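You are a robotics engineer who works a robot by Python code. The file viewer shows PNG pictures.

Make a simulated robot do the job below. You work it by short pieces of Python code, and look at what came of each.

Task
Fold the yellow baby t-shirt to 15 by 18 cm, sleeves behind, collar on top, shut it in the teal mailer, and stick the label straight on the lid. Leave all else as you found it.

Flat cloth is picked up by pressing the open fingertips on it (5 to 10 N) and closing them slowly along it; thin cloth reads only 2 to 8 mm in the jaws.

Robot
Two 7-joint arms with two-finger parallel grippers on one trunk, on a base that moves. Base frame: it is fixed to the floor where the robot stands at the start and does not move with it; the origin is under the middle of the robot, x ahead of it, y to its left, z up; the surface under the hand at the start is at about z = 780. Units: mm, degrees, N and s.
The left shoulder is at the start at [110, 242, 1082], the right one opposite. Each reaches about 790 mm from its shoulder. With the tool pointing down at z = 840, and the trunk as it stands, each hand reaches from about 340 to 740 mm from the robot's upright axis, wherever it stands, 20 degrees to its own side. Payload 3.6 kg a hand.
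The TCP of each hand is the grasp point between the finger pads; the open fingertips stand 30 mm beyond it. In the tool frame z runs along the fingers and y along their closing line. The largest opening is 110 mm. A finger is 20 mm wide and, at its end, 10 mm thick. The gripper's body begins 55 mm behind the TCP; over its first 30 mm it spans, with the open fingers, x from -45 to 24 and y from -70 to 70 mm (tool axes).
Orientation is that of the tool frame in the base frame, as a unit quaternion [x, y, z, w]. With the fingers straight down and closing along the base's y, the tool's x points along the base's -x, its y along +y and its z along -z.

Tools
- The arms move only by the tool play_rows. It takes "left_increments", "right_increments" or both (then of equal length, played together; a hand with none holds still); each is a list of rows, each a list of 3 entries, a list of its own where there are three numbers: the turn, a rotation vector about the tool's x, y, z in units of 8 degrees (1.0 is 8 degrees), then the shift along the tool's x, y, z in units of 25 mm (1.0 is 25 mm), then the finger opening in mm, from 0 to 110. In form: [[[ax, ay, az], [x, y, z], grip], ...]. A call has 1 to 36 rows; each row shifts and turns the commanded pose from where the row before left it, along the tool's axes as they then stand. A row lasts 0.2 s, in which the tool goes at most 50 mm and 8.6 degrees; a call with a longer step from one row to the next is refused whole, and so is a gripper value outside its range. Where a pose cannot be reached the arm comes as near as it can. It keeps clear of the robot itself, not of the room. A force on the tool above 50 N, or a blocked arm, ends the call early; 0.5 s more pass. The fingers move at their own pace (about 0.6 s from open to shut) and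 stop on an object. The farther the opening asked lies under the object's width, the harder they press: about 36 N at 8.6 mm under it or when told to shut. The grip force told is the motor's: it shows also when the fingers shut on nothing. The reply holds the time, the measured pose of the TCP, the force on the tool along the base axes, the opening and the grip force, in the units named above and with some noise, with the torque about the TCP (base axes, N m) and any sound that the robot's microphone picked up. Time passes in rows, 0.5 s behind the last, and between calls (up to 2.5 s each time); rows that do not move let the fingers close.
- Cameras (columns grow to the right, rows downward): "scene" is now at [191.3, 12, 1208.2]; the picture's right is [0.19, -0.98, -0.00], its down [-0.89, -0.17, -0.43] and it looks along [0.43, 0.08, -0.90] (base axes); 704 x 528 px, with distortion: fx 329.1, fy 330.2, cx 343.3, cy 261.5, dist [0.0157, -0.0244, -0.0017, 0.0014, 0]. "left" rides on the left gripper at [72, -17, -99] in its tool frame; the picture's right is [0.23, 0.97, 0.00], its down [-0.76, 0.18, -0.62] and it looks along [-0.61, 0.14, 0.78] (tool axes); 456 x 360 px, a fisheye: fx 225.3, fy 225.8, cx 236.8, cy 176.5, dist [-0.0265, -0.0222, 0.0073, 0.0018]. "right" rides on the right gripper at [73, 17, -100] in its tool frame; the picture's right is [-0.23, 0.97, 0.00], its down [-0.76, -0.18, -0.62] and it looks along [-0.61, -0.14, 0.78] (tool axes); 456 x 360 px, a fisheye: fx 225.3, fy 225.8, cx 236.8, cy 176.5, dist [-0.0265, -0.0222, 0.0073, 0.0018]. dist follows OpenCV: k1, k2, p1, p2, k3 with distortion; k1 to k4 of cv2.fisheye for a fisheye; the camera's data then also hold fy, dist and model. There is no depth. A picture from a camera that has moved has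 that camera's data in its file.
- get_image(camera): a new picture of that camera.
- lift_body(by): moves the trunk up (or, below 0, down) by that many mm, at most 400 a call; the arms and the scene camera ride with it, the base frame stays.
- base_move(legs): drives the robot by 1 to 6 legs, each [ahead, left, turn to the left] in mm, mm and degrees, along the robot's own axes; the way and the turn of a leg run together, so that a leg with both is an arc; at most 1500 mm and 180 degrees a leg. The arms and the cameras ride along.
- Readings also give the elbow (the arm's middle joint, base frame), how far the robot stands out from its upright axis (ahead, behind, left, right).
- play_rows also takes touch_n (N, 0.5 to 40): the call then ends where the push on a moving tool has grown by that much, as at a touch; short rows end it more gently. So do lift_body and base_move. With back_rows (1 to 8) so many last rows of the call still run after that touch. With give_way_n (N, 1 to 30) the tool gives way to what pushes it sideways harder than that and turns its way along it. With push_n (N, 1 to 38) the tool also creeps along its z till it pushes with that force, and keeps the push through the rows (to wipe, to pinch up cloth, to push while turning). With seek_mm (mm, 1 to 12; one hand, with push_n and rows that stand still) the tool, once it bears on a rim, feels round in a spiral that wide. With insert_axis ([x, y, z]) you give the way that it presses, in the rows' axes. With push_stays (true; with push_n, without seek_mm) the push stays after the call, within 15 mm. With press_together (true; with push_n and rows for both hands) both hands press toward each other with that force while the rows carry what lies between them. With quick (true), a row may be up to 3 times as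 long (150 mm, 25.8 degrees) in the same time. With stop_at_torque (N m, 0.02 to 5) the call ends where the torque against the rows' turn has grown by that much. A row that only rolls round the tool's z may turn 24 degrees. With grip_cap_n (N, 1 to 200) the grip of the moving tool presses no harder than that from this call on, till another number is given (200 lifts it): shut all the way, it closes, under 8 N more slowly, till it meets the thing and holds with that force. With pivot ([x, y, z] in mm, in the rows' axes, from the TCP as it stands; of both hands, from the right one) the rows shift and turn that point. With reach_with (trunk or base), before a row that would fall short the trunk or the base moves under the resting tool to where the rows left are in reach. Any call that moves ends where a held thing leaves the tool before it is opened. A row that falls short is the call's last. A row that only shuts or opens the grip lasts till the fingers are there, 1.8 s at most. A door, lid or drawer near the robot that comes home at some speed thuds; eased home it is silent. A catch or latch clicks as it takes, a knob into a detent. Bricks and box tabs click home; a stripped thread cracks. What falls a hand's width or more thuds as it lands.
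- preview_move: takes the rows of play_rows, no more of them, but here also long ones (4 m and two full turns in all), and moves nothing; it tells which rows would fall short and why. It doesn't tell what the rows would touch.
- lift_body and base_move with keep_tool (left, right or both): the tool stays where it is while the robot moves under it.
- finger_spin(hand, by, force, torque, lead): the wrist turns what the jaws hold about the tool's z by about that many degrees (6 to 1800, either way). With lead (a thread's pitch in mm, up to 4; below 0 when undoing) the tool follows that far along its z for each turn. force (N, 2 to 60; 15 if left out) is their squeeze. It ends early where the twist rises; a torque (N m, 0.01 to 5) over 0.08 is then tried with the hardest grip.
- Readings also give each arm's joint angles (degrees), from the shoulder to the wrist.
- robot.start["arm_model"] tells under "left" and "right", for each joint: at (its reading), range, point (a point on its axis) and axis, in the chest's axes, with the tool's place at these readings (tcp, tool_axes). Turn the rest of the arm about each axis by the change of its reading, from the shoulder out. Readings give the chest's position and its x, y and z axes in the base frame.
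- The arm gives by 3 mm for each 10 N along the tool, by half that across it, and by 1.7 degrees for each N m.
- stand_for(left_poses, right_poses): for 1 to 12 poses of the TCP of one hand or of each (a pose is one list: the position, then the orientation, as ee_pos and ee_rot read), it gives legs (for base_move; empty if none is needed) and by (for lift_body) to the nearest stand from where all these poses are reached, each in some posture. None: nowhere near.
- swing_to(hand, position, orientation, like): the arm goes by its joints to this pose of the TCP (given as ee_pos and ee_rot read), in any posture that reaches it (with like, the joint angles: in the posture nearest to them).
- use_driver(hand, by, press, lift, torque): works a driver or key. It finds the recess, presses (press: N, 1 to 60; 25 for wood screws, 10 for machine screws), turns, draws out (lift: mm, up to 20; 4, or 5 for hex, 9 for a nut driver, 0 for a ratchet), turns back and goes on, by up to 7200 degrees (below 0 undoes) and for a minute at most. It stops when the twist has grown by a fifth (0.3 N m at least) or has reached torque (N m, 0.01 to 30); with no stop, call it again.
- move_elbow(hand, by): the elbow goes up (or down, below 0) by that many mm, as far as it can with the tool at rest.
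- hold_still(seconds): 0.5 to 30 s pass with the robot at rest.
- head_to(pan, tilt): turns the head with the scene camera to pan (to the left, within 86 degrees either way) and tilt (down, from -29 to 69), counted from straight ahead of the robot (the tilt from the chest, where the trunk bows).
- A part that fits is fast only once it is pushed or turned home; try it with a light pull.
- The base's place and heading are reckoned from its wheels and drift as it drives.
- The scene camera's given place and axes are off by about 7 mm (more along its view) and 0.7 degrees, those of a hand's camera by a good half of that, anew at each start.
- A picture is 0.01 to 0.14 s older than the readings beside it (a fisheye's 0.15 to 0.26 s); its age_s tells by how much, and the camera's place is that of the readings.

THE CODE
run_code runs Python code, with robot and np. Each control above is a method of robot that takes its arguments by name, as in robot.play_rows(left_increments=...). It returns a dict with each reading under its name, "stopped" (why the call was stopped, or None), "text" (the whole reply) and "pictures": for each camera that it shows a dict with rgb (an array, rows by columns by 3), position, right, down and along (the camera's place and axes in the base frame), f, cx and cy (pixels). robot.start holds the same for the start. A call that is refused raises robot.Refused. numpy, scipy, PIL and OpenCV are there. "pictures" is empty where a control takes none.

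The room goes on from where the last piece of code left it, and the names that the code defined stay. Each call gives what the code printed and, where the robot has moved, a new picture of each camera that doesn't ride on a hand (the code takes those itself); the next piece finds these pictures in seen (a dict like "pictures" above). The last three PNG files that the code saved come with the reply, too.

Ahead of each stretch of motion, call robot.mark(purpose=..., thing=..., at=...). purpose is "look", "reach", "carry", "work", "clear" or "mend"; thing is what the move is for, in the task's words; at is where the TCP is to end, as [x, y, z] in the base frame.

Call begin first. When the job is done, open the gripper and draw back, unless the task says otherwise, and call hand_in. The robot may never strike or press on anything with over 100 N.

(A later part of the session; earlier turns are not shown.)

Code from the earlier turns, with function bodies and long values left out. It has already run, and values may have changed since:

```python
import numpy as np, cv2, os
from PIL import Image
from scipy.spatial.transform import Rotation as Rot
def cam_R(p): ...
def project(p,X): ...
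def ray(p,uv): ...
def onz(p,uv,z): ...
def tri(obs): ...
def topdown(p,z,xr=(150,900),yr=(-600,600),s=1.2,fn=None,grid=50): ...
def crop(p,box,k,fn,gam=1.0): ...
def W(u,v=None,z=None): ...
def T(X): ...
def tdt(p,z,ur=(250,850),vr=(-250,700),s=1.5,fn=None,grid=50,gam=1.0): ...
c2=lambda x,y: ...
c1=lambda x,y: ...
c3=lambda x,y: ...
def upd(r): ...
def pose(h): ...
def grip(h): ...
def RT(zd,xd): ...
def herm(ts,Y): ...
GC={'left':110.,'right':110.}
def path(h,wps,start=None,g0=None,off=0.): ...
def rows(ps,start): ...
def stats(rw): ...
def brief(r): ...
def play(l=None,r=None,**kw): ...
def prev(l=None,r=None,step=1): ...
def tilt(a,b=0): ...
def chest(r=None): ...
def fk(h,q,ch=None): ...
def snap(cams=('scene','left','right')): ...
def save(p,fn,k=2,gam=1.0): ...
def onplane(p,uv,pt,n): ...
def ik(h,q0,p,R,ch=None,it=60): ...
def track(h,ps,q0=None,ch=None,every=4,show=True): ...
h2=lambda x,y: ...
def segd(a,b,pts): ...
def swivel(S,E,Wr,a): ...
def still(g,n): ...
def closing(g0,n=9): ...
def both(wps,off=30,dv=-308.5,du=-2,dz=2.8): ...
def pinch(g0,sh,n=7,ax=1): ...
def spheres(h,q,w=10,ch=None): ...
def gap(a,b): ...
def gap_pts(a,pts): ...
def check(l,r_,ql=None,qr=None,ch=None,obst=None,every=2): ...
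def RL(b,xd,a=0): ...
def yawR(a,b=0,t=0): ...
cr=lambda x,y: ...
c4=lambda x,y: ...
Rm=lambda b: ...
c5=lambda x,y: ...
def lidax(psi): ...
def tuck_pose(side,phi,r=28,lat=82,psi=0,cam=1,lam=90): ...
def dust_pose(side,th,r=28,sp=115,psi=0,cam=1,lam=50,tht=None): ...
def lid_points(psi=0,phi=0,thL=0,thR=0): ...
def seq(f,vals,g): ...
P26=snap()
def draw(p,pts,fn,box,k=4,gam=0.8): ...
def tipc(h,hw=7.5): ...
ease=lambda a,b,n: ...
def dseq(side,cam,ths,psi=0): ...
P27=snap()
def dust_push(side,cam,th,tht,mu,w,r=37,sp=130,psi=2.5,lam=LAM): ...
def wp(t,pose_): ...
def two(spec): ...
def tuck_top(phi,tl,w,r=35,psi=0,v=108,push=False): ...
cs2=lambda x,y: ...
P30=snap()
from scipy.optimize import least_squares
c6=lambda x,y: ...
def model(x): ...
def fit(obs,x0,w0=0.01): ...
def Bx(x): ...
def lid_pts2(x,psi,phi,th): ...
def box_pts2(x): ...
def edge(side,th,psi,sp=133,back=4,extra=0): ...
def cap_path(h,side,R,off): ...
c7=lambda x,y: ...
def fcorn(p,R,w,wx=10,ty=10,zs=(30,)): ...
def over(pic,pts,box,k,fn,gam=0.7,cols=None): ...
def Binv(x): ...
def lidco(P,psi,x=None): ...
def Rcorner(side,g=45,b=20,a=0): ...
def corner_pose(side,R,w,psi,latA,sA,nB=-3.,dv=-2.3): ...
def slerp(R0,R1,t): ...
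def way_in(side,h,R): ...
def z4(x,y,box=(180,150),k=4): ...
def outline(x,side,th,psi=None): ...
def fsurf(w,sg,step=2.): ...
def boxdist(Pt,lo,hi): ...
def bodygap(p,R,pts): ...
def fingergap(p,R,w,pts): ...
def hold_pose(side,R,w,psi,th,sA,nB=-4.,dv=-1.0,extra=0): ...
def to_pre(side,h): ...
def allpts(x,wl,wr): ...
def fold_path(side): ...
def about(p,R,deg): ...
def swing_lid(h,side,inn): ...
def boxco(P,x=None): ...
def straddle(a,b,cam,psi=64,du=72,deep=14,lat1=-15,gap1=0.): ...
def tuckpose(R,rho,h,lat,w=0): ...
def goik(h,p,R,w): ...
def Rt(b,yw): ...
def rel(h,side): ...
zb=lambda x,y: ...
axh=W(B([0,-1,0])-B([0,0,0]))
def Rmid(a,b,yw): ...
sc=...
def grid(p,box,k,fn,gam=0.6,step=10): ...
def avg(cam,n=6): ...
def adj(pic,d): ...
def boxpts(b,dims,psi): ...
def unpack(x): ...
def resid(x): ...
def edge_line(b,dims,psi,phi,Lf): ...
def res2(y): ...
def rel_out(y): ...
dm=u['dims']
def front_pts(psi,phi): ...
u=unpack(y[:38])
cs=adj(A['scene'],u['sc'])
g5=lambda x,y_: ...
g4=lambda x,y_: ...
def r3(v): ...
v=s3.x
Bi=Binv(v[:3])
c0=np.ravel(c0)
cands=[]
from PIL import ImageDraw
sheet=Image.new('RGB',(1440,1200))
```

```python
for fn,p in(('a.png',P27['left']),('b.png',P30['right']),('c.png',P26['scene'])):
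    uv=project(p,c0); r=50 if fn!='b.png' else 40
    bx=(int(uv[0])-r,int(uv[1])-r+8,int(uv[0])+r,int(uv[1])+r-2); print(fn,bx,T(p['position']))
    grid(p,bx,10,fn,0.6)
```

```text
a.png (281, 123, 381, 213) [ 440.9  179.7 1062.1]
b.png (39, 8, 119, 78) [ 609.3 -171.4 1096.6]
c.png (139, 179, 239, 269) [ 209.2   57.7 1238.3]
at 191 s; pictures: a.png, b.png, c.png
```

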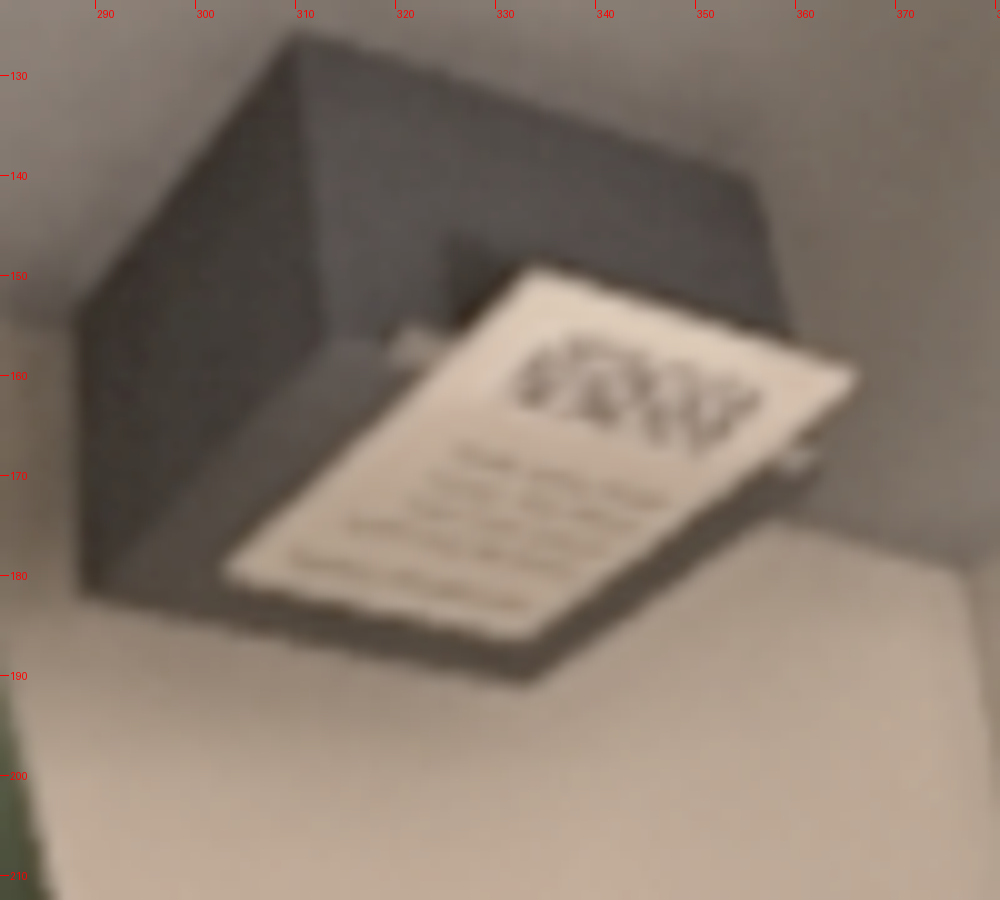

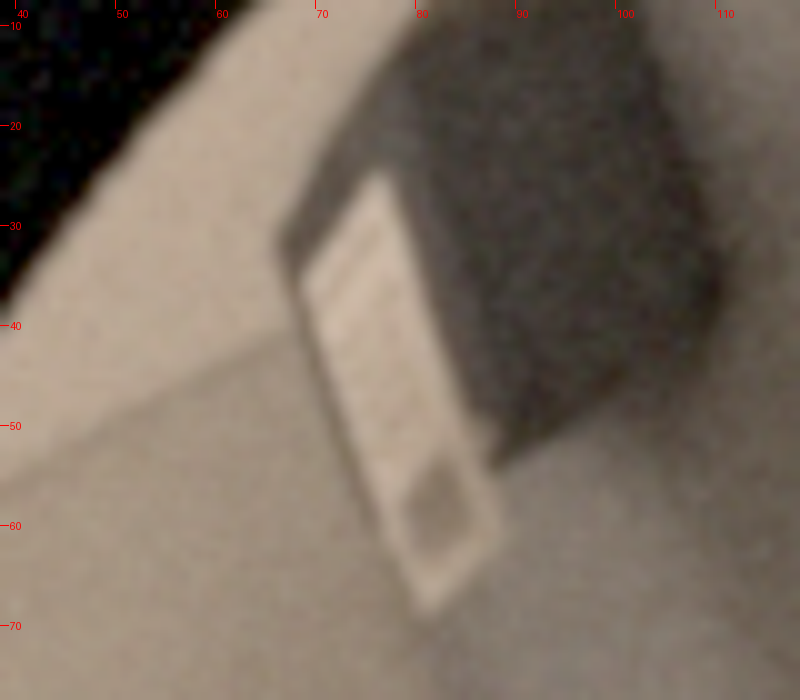

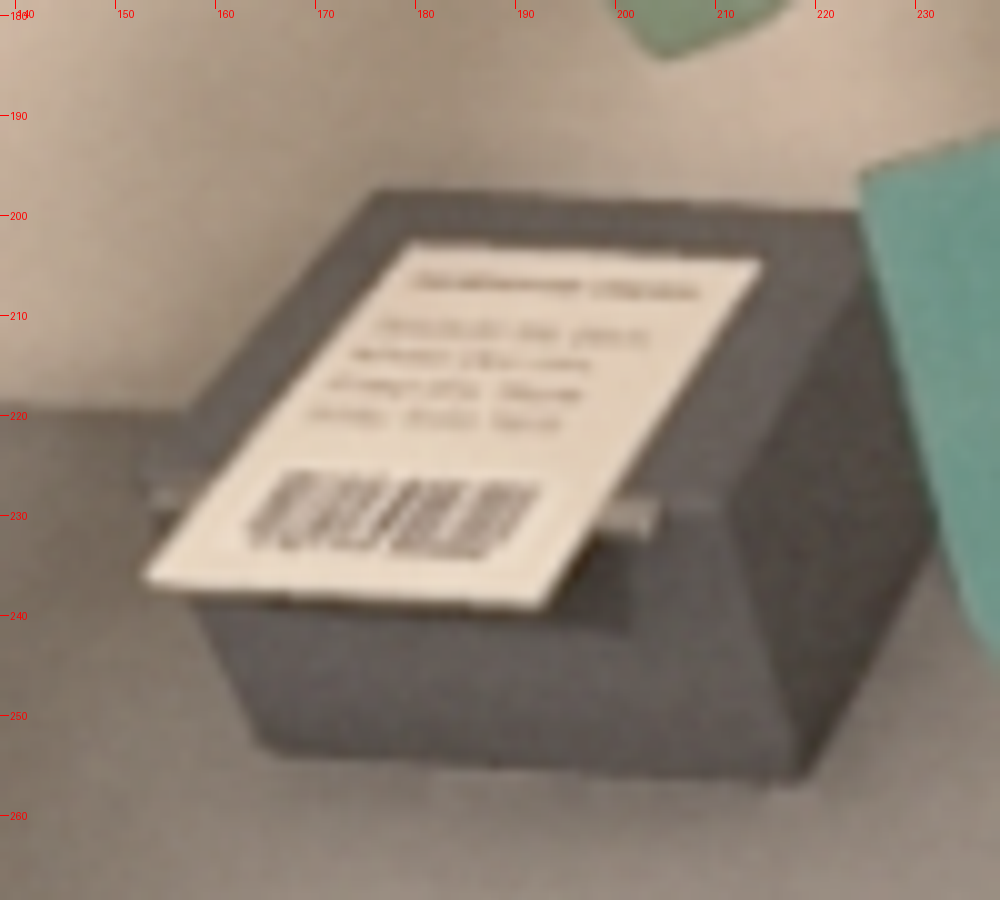

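```python
LO=[(P26['scene'],{'NL':(152.7,236.4),'NR':(192.9,239.3),'FR':(215.1,204.5),'FL':(179.4,202.6),'DR':(219,256.8),'DL':(164.3,253.7),'TR':(210.5,229)}),
    (P27['left'],{'NR':(334,148.8),'NL':(366.7,159.8),'FL':(333.3,186.6),'FR':(302.5,180.2),'DR':(310.2,125.5),'DL':(355.7,140),'TR':(313.5,156.5)}),
    (P30['right'],{'FR':(76.5,24.3),'FL':(68.3,35.7),'NL':(81.2,69.3),'NR':(89.5,61)})]
def labpts(v):
    u0,v0,z0,yw,pt,w,ln,ov,dl,dr,zt=v[:11]; Bq=Bx([u0,v0,yw]); c,s=np.cos(np.radians(pt)),np.sin(np.radians(pt))
    P={'NL':[0,w/2,z0],'NR':[0,-w/2,z0],'FL':[ln*c,w/2,z0+ln*s],'FR':[ln*c,-w/2,z0+ln*s],'DR':[ov,-dr,780],'DL':[ov,dl,780],'TR':[ov,-dr,zt]}
    return {k:W(Bq(p)) for k,p in P.items()}
def r4(v):
    P=labpts(v); out=[]
    for i,(p,ob_) in enumerate(LO):
        c=adj(p,v[11+6*i:17+6*i]+(u['sc'] if i==0 else 0))
        for k,q in ob_.items(): out+=list((project(c,P[k])-q)/0.6)
    return np.r_[out,v[11:]/np.r_[[2.5]*3,[.25]*3,[4]*3,[.4]*3,[4]*3,[.4]*3]]
s4=least_squares(r4,np.r_[690,425,840,0,0,70,105,25,55,55,838,np.zeros(18)]); LB=s4.x[:11]
print('u0,v0,z0,yaw,pitch,w,len,overhang,dl,dr,ztop',LB); print(np.sqrt(np.diag(np.linalg.inv(s4.jac.T@s4.jac)))[:11]); print(np.round(s4.fun[:36],1).tolist())
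```

```text
u0,v0,z0,yaw,pitch,w,len,overhang,dl,dr,ztop [670.6 413.7 855.5   0.9   1.1  76.8 114.4  38.5  61.9  54.9 850.9]
[4.8 5.4 4.4 0.6 0.6 1.4 2.  5.2 4.5 4.2 1.3]
[0.2, 0.8, 0.1, -0.4, -0.4, -0.2, -0.2, 0.1, 0.1, -0.4, 0.7, -0.4, -0.7, 0.1, -0.2, 0.4, 0.7, -0.7, -0.4, 0.1, -0.5, 0.4, -0.8, -0.8, 0.8, 0.5, 0.3, -0.1, 0.3, 0.2, 0.7, 0.1, -1.0, -0.6, -0.2, 0.1]
at 191 s; pictures: none, as the robot has not moved
```

```python
PL4,PR4=pose('left'),pose('right')
c2=fcorn(*PR4,98,9.5,8)[-1][0]
l=[];r_=[]
for dz,du,dzl,rot in[(-3,-1,0,0),(-7,-4,0.5,1),(-11,-8,2,2.5),(-15,-12,5,4),(-18.5,-15,9,5),(-21,-17,13,5.5)]:
    l.append((PL4[0]+W([du,0,dzl]),PL4[1],0))
    Q=Rot.from_rotvec(axh*np.radians(rot)).as_matrix()
    r_.append((c2+Q@(PR4[0]-c2)+[0,0,dz],Q@PR4[1],GC['right']))
for sg,c_ in fcorn(r_[-1][0]+u['ra'],r_[-1][1],98,9.5,8).items(): print(sg,np.round(Bi(T(c_))-[dm[1],0,dm[2]+dm[3]],1).tolist())
XB=np.array([v[0],v[1],v[2],88,90,87,87]); B=Bx(XB)
print('body gap',bodygap(r_[-1][0]+u['ra'],r_[-1][1],np.vstack([lid_pts2(XB,88,90,87),box_pts2(XB)])))
robot.mark(purpose='work',thing='lid of the teal mailer',at=r_[-1][0].tolist())
res=play(l=l,r=r_,touch_n=15)
A={c:avg(c,4) for c in('scene','left','right')}
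grid(A['scene'],(200,250,460,490),5,'a.png'); grid(A['left'],(80,60,400,250),4,'b.png'); grid(A['right'],(40,0,400,250),3,'c.png')
```

```text
-1 [[-70.7, 16.0, -2.2], [-77.0, 19.4, 1.4], [-59.4, 29.6, 4.8], [-65.7, 33.0, 8.4]]
1 [[6.5, -25.3, -46.2], [12.8, -28.6, -49.8], [17.8, -11.7, -39.2], [24.1, -15.1, -42.8]]
body gap 19.33968907180328
left_increments n 6 max 5.0 mm 0.0 deg
right_increments n 6 max 3.2 mm 1.5 deg
t 192.4 stopped: None
left tcp [360.3  97.5 889.5] tip [360.2  94.6 859.6] z [-0.0, -0.1, -1.0] x [-1.0, 0.03, -0.0] F [-0.6  0.2  0.1] w 0.0 gf 7.3 q [119.0, 24.5, -104.2, 129.0, 118.0, -83.2, 124.7] elb [ 390.7  394.5 1147.9]
right tcp [538.   73.8 853. ] tip [533.7  90.7 828.6] z [-0.14, 0.56, -0.81] x [0.63, 0.68, 0.36] F [ 0.2 -0.   6. ] w 98.2 gf 1.5 q [89.8, 19.5, -81.2, 80.9, -100.3, 78.5, -20.2] elb [ 396.6 -269.2 1007.9]
>> left joints allow a turn about the tool's z of: [340.0, -110.0]
>> right joints allow a turn about the tool's z of: [220.0, -150.0]
at 192 s; pictures: scene, a.png, b.png, c.png
```

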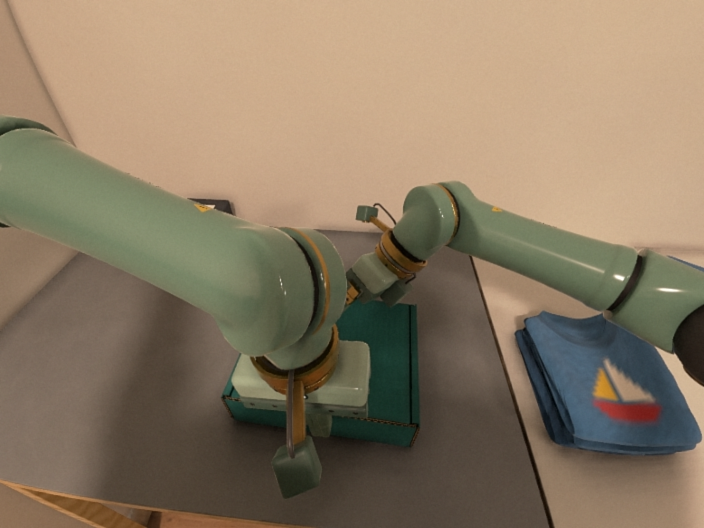

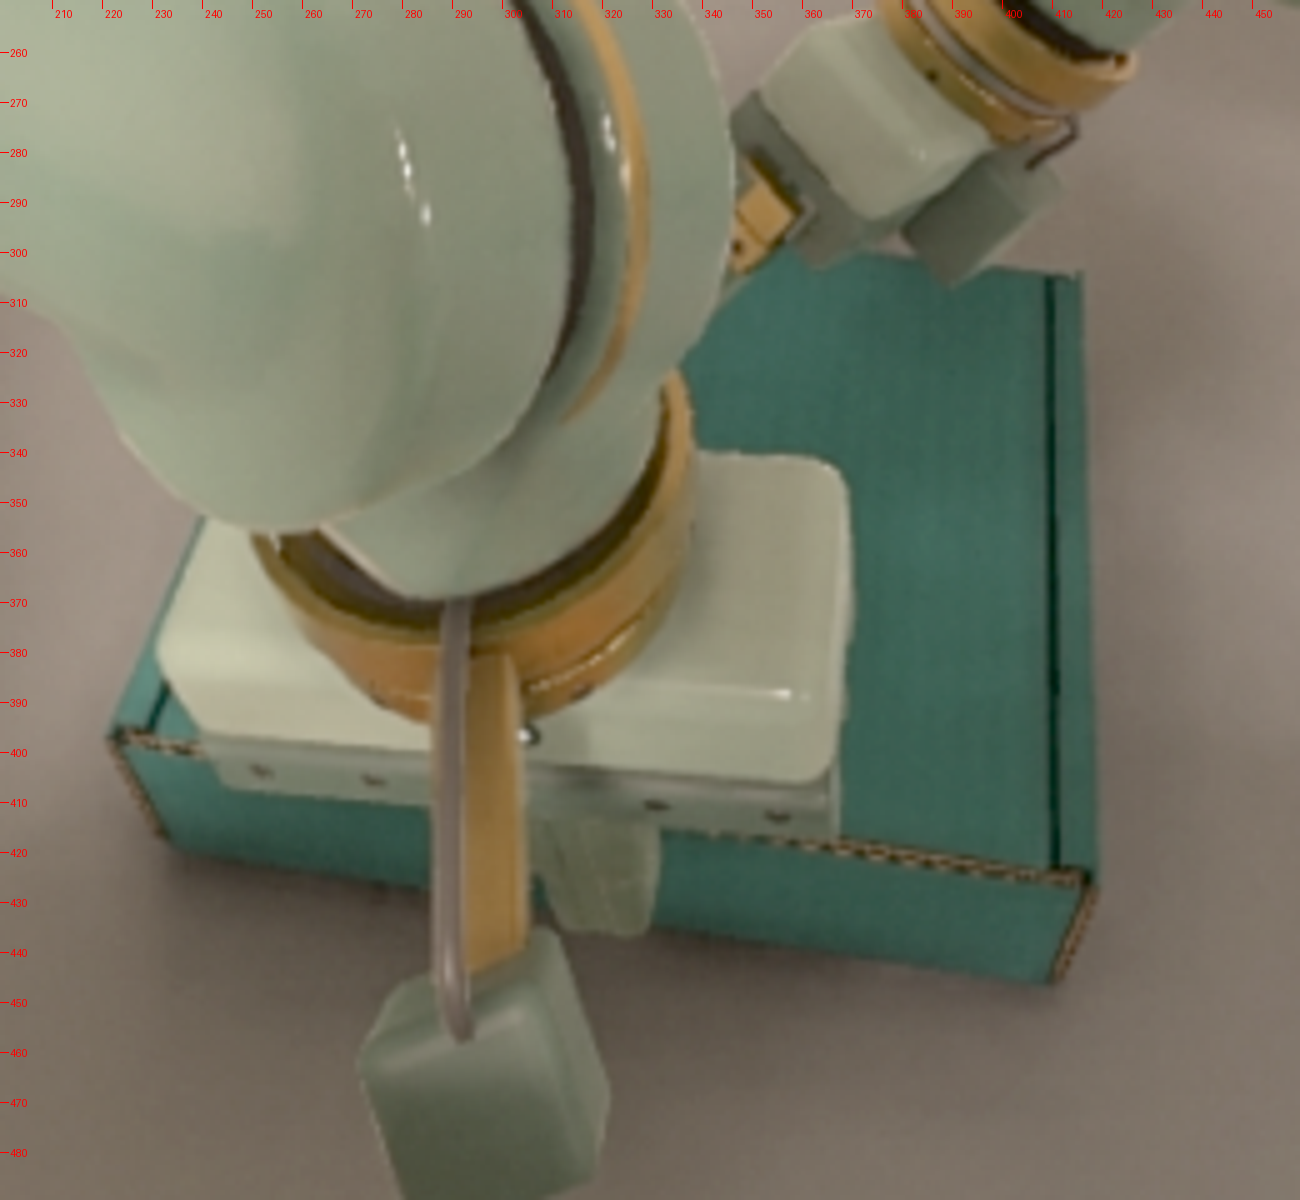

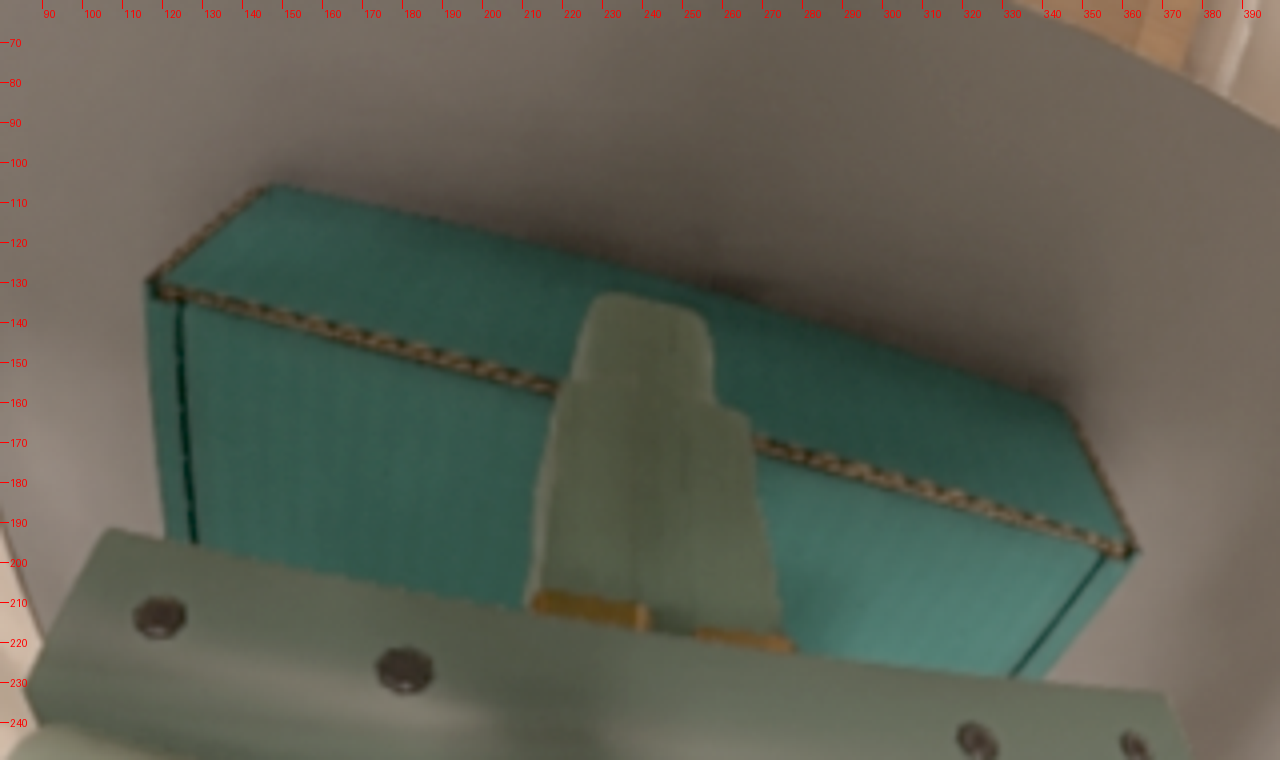

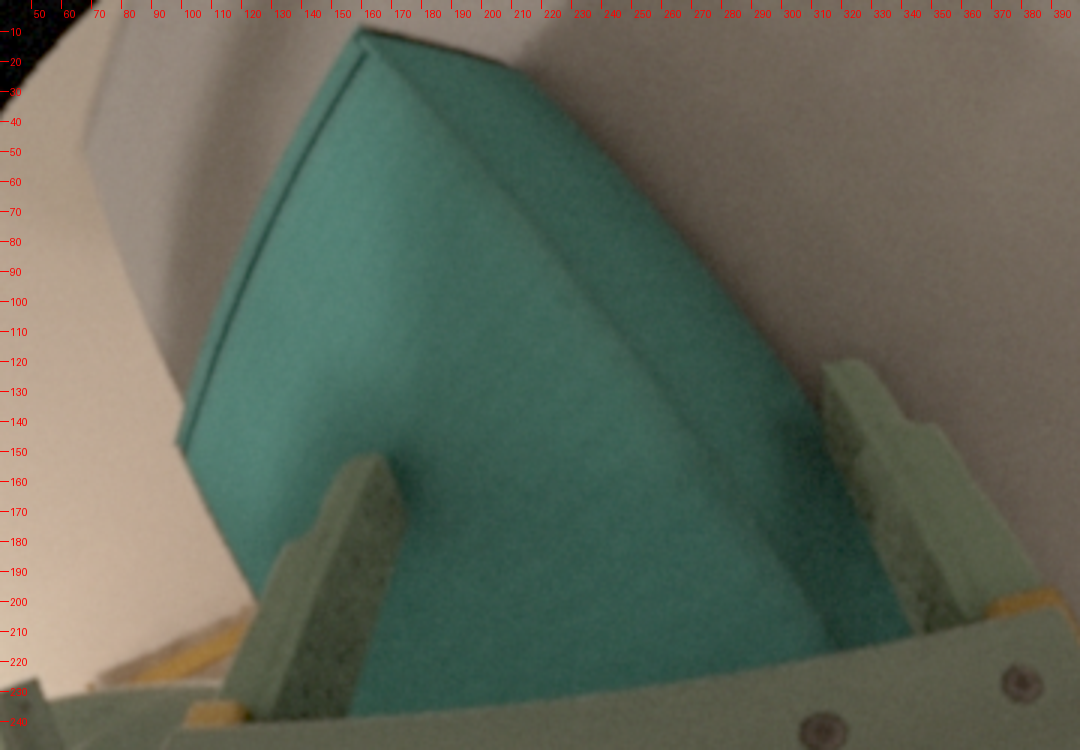

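```python
def Rfw(tau,yaw=0.,roll=0.):
    t,a=np.radians(tau),np.radians(yaw); z=np.array([np.cos(t)*np.cos(a),np.cos(t)*np.sin(a),-np.sin(t)]); R=RT(z,(-np.sin(a),np.cos(a),0))
    return R@Rot.from_rotvec([0,0,np.radians(roll)]).as_matrix()
RG=Rfw(7,0.9); pl,Rl=pose('left'); tl=T(pl+30*Rl[:,2])
l=path('left',[(4,[392,128,896],Rmid(6,-6,158),0),(10,[478,250,915],Rmid(30,-4,120),10),(16,[565,372,892],RT(tilt(62,0),(-0.1,1,0)),26),(22,[625,413,864],RG,34)],off=30)
pr_,Rr_=pose('right'); tr=T(pr_+30*Rr_[:,2]); print(tr)
RW=Rmid(-5,22,20)
r_=path('right',[(3,tr+[3,-6,34],Rr_,98),(5,tr+[4,-22,58],slerp(Rr_,RW,0.2),90),(11,[535,0,900],RW,0)],off=30)
Rr2=r_+[r_[-1]]*(len(l)-len(r_))
print(stats(rows(l,pose('left'))),stats(rows(Rr2,pose('right'))))
XB=np.array([v[0],v[1],v[2],90,90,87,87]); B=Bx(XB); ob=np.vstack([lid_pts2(XB,90,90,87),box_pts2(XB)])
ql,qr=check(l,Rr2,obst=ob,every=2)
print([round(min(fingergap(*x,ob))) for x in l]); print([round(min(fingergap(*x,ob))) for x in r_])
pr=robot.preview_move(left_increments=rows(l,pose('left')),right_increments=rows(Rr2,pose('right'))); print(pr['text'])
# later: grasp, carry, place
RP=Rfw(10,-3)
l3=path('left',[(4,[689,414,855],RG,0),(8,[660,410,885],RG,0),(16,[520,220,905],Rfw(10,-3),0),(24,[434,97,862],RP,0)],start=l[-1][:2],g0=34,off=30)
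check(l3,[r_[-1]]*24,ql,qr,obst=ob,every=4)
pr=robot.preview_move(left_increments=rows(l[1::2]+l3[1::2],pose('left'))); print(pr['text'])
```

```text
[533.7  90.7 828.6]
n 22 max 27.2 mm 9.2 deg n 22 max 15.4 mm 6.3 deg
2 err 0 0 arms 99 obst 31 9 vmax 466 qL [120, 27, -102, 129, 120, -86, 117] qR [92, 20, -81, 81, -100, 80, -20]
4 err 0 0 arms 91 obst 51 13 vmax 493 qL [121, 33, -100, 131, 120, -90, 102] qR [95, 21, -80, 83, -99, 83, -17]
6 err 0 0 arms 105 obst 60 25 vmax 525 qL [120, 40, -98, 133, 116, -94, 86] qR [98, 24, -81, 86, -101, 86, -8]
8 err 0 0 arms 157 obst 64 38 vmax 564 qL [118, 49, -96, 136, 108, -97, 67] qR [101, 27, -82, 89, -103, 90, 4]
10 err 0 0 arms 208 obst 69 48 vmax 598 qL [113, 58, -94, 138, 96, -96, 48] qR [103, 29, -84, 90, -104, 93, 11]
12 err 0 0 arms 244 obst 91 52 vmax 623 qL [108, 67, -94, 139, 78, -90, 32] qR [103, 29, -84, 90, -105, 94, 13]
14 err 0 0 arms 283 obst 122 52 vmax 641 qL [101, 75, -96, 138, 53, -77, 17] qR [103, 29, -84, 90, -105, 94, 13]
16 err 0 0 arms 315 obst 139 52 vmax 647 qL [94, 78, -98, 133, 29, -65, 15] qR [103, 29, -84, 90, -105, 94, 13]
18 err 0 0 arms 335 obst 146 52 vmax 645 qL [88, 77, -99, 126, 7, -58, 25] qR [103, 29, -84, 90, -105, 94, 13]
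20 err 0 0 arms 347 obst 144 52 vmax 639 qL [82, 74, -99, 118, -12, -57, 37] qR [103, 29, -84, 90, -105, 94, 13]
22 err 0 0 arms 353 obst 144 52 vmax 635 qL [80, 72, -99, 114, -19, -58, 43] qR [103, 29, -84, 90, -105, 94, 13]
[19, 30, 41, 49, 54, 57, 60, 61, 63, 68, 75, 87, 104, 122, 140, 152, 162, 172, 178, 184, 188, 190]
[7, 5, 8, 8, 16, 21, 28, 36, 42, 46, 50]
every row is in reach
4 err 0 0 arms 352 obst 146 52 vmax 611 qL [82, 63, -98, 99, -20, -51, 43] qR [103, 29, -84, 90, -105, 94, 13]
8 err 0 0 arms 348 obst 149 52 vmax 627 qL [85, 68, -98, 109, -14, -54, 39] qR [103, 29, -84, 90, -105, 94, 13]
12 err 0 0 arms 278 obst 93 52 vmax 626 qL [83, 68, -98, 128, -3, -73, 35] qR [103, 29, -84, 90, -105, 94, 13]
16 err 0 0 arms 199 obst 12 52 vmax 575 qL [75, 52, -95, 142, 10, -107, 36] qR [103, 29, -84, 90, -105, 94, 13]
20 err 0 0 arms 140 obst 10 52 vmax 489 qL [61, 32, -94, 141, 11, -131, 39] qR [103, 29, -84, 90, -105, 94, 13]
24 err 0 0 arms 130 obst 2 52 vmax 439 qL [54, 22, -96, 135, 7, -137, 40] qR [103, 29, -84, 90, -105, 94, 13]
left hand would fall short: row 22, 23 (row 22: the arm would meet the robot's body; short by 29.0 mm and 0.0 degrees; the last pose is in reach with the trunk moved by 50.0 mm; with reach_with the robot looks for a place from which the rows are in reach)
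at 192 s; pictures: scene
```

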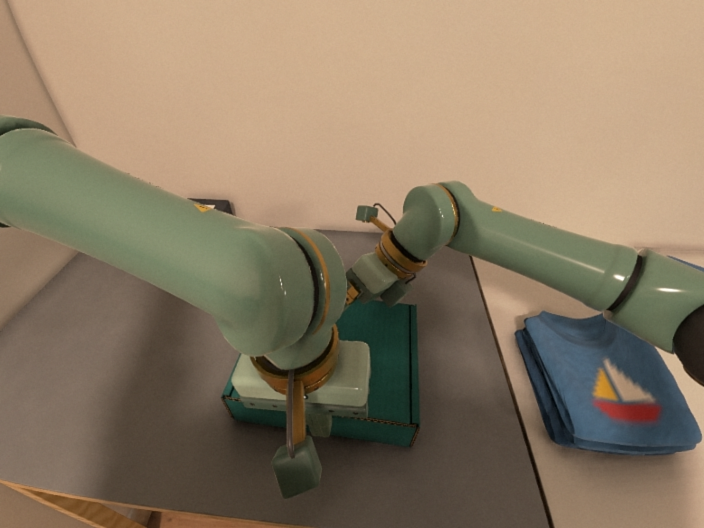

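```python
l=path('left',[(4,[400,122,893],Rmid(5,-6,159),0),(11,[528,228,905],Rmid(24,0,121),10),(18,[606,358,885],RT(tilt(60,6),(-0.12,1,0)),26),(25,[640,413,862],RG,34)],off=30)
RW=Rmid(5,25,20)
r_=path('right',[(3,tr+[6,-6,34],Rr_,98),(5,tr+[10,-22,58],slerp(Rr_,RW,0.2),90),(11,[570,-15,900],RW,0)],off=30)
Rr2=r_+[r_[-1]]*(len(l)-len(r_))
print(stats(rows(l,pose('left'))),stats(rows(Rr2,pose('right'))))
ql,qr=check(l,Rr2,obst=ob,every=2)
print([round(min(fingergap(*x,ob))) for x in l]); print([round(min(fingergap(*x,ob))) for x in r_])
o=track('left',l,show=False); print('lowest',[round((spheres('left',x[0],g[2])[:,2]-spheres('left',x[0],g[2])[:,3]).min()) for x,g in zip(o,l)])
pr=robot.preview_move(left_increments=rows(l,pose('left')),right_increments=rows(Rr2,pose('right'))); print(pr['text'])
```

```text
n 25 max 25.0 mm 7.3 deg n 25 max 18.8 mm 6.3 deg
2 err 0 0 arms 97 obst 30 11 vmax 464 qL [120, 27, -102, 129, 120, -86, 116] qR [92, 20, -81, 81, -99, 81, -21]
4 err 0 0 arms 86 obst 48 16 vmax 487 qL [120, 32, -100, 128, 121, -90, 101] qR [95, 21, -80, 82, -99, 83, -18]
6 err 0 0 arms 92 obst 53 28 vmax 507 qL [119, 36, -98, 126, 118, -94, 86] qR [97, 25, -80, 87, -102, 83, -6]
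8 err 0 0 arms 133 obst 56 40 vmax 526 qL [117, 40, -97, 123, 114, -98, 69] qR [99, 29, -81, 90, -106, 84, 6]
10 err 0 0 arms 172 obst 56 50 vmax 545 qL [114, 44, -95, 122, 107, -99, 52] qR [101, 32, -81, 92, -108, 86, 14]
12 err 0 0 arms 202 obst 59 53 vmax 566 qL [111, 49, -94, 123, 96, -98, 40] qR [101, 33, -82, 92, -109, 86, 15]
14 err 0 0 arms 238 obst 79 53 vmax 592 qL [106, 56, -93, 125, 79, -93, 28] qR [101, 33, -82, 92, -109, 86, 15]
16 err 0 0 arms 278 obst 106 53 vmax 614 qL [100, 64, -94, 126, 57, -82, 18] qR [101, 33, -82, 92, -109, 86, 15]
18 err 0 0 arms 311 obst 121 53 vmax 627 qL [94, 68, -96, 125, 36, -71, 16] qR [101, 33, -82, 92, -109, 86, 15]
20 err 0 0 arms 334 obst 133 53 vmax 631 qL [88, 70, -96, 121, 16, -63, 22] qR [101, 33, -82, 92, -109, 86, 15]
22 err 0 0 arms 354 obst 137 53 vmax 632 qL [82, 71, -96, 116, -4, -58, 32] qR [101, 33, -82, 92, -109, 86, 15]
24 err 0 0 arms 368 obst 143 53 vmax 631 qL [79, 70, -95, 111, -17, -56, 41] qR [101, 33, -82, 92, -109, 86, 15]
25 err 0 0 arms 370 obst 144 53 vmax 630 qL [78, 70, -95, 110, -19, -56, 42] qR [101, 33, -82, 92, -109, 86, 15]
[19, 29, 39, 46, 49, 52, 53, 54, 54, 53, 55, 56, 63, 75, 92, 110, 127, 139, 149, 159, 167, 176, 183, 189, 191]
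[7, 7, 11, 11, 19, 24, 30, 36, 41, 46, 49]
lowest [864, 874, 885, 892, 895, 898, 900, 901, 902, 901, 900, 897, 894, 888, 882, 875, 869, 863, 858, 851, 838, 826, 816, 810, 807]
every row is in reach
at 192 s; pictures: scene
```

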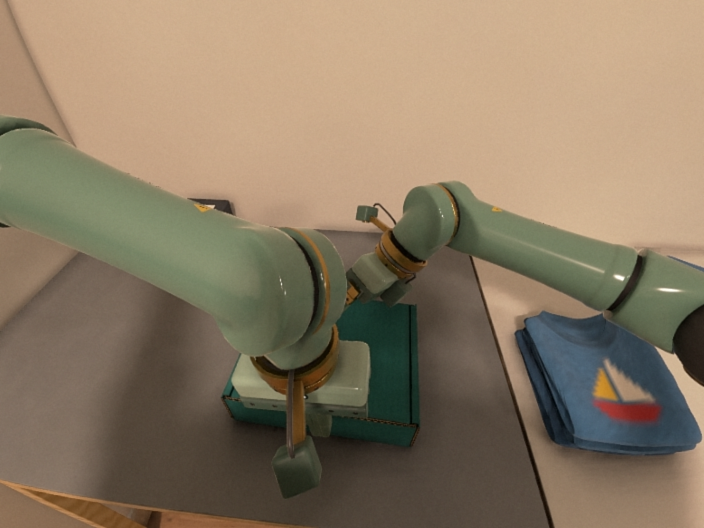

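```python
robot.mark(purpose='reach',thing='label',at=l[-1][0].tolist())
res=play(l=l,r=Rr2)
print('miss',T(pose('left')[0]-l[-1][0]))
A={c:avg(c,4) for c in('scene','left','right')}
grid(A['scene'],(110,170,460,470),4,'a.png'); grid(A['left'],(60,20,420,260),4,'b.png'); grid(A['right'],(0,0,456,300),3,'c.png')
```

```text
left_increments n 25 max 25.0 mm 7.3 deg
right_increments n 25 max 18.8 mm 6.3 deg
t 197.6 stopped: None
left tcp [610.7 411.7 864.3] tip [640.5 412.2 860.6] z [0.99, 0.02, -0.12] x [-0.02, 1.0, 0.0] F [-0.6  0.6 -0.1] w 34.0 gf 0.1 q [76.9, 69.7, -94.3, 110.4, -19.4, -55.8, 41.4] elb [ 222.2  573.7 1017. ]
right tcp [567.1 -27.  924.4] tip [569.8 -14.6 897.2] z [0.09, 0.42, -0.91] x [0.94, 0.25, 0.21] F [ 0.4 -0.2 -0.3] w 0.0 gf 26.3 q [100.7, 33.1, -81.8, 93.1, -109.9, 85.9, 16.4] elb [ 378.2 -338.1 1067. ]
>> left joints allow a turn about the tool's z of: [240.0, -290.0]
>> right joints allow a turn about the tool's z of: [180.0, -190.0]
miss [ 0.5 -0.8 -1.4]
at 198 s; pictures: scene, a.png, b.png, c.png
```

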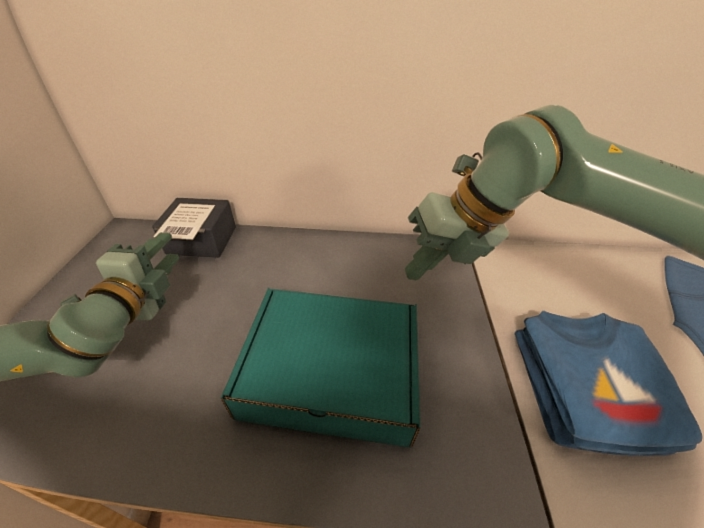

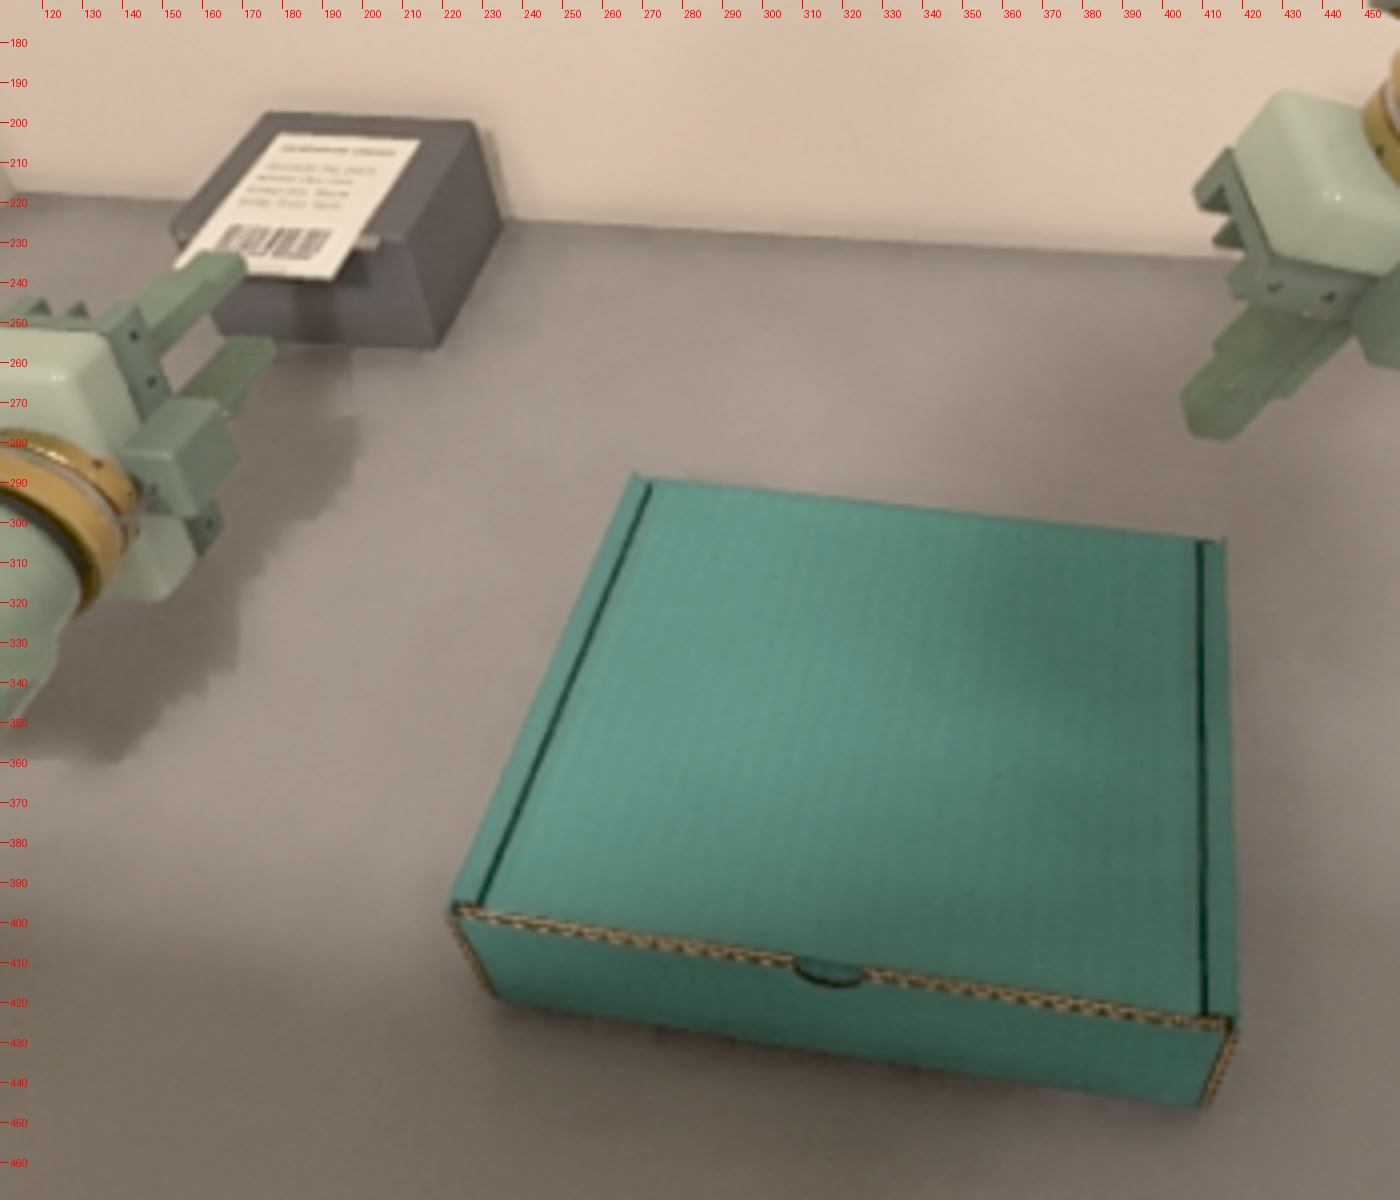

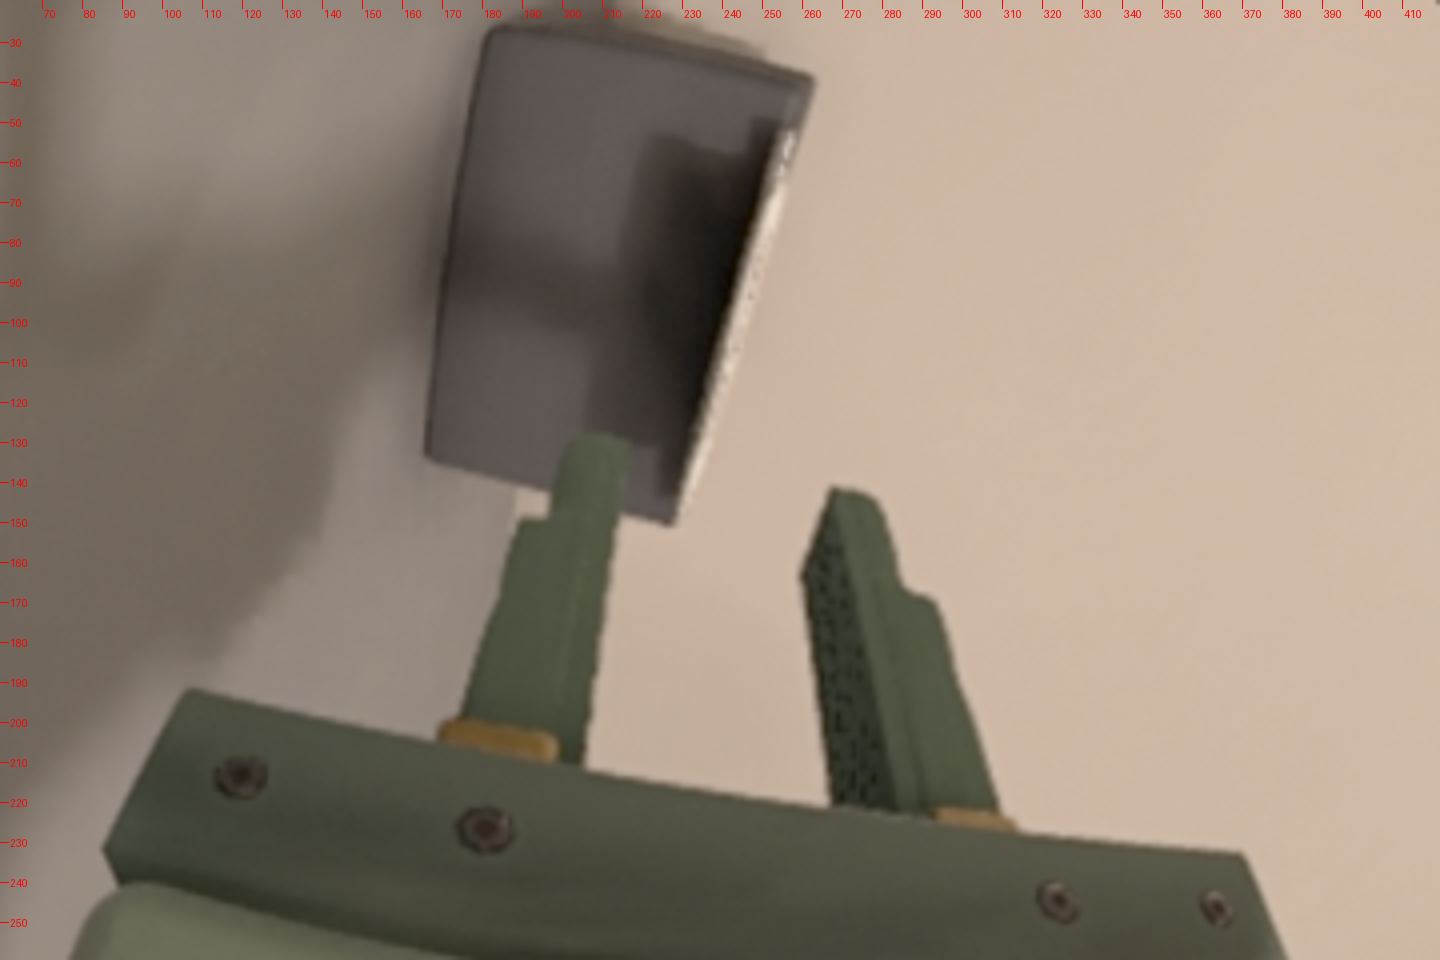

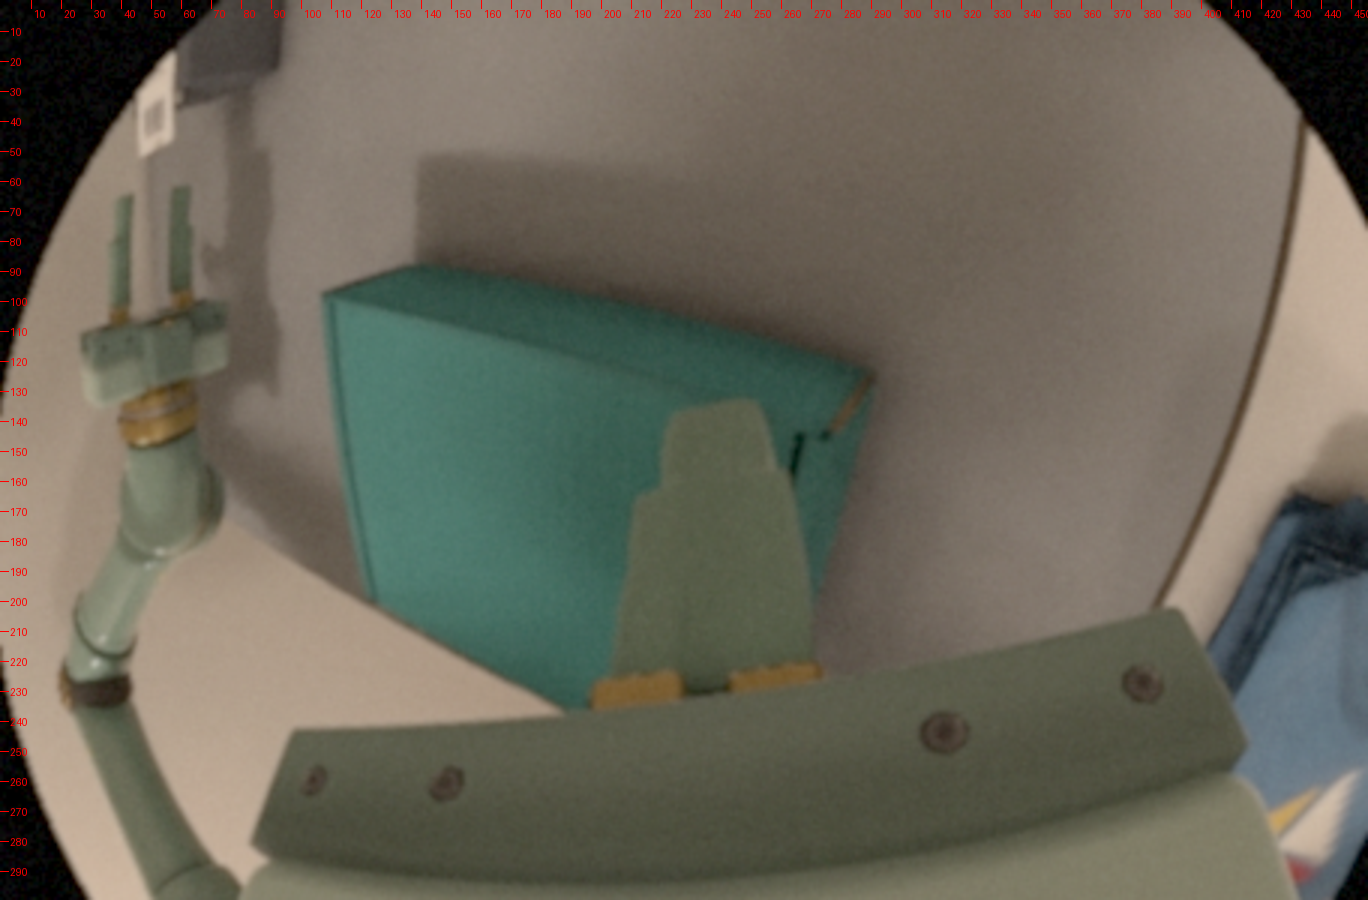

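```python
A={c:avg(c,8) for c in('scene','left','right')}
grid(A['left'],(155,15,295,175),7,'a.png',0.7); grid(A['right'],(20,0,110,120),10,'b.png',0.7); grid(A['scene'],(135,190,245,280),11,'c.png',0.7)
print(T(A['left']['position']))
```

```text
[509.7 482.1 859.7]
at 198 s; pictures: a.png, b.png, c.png
```

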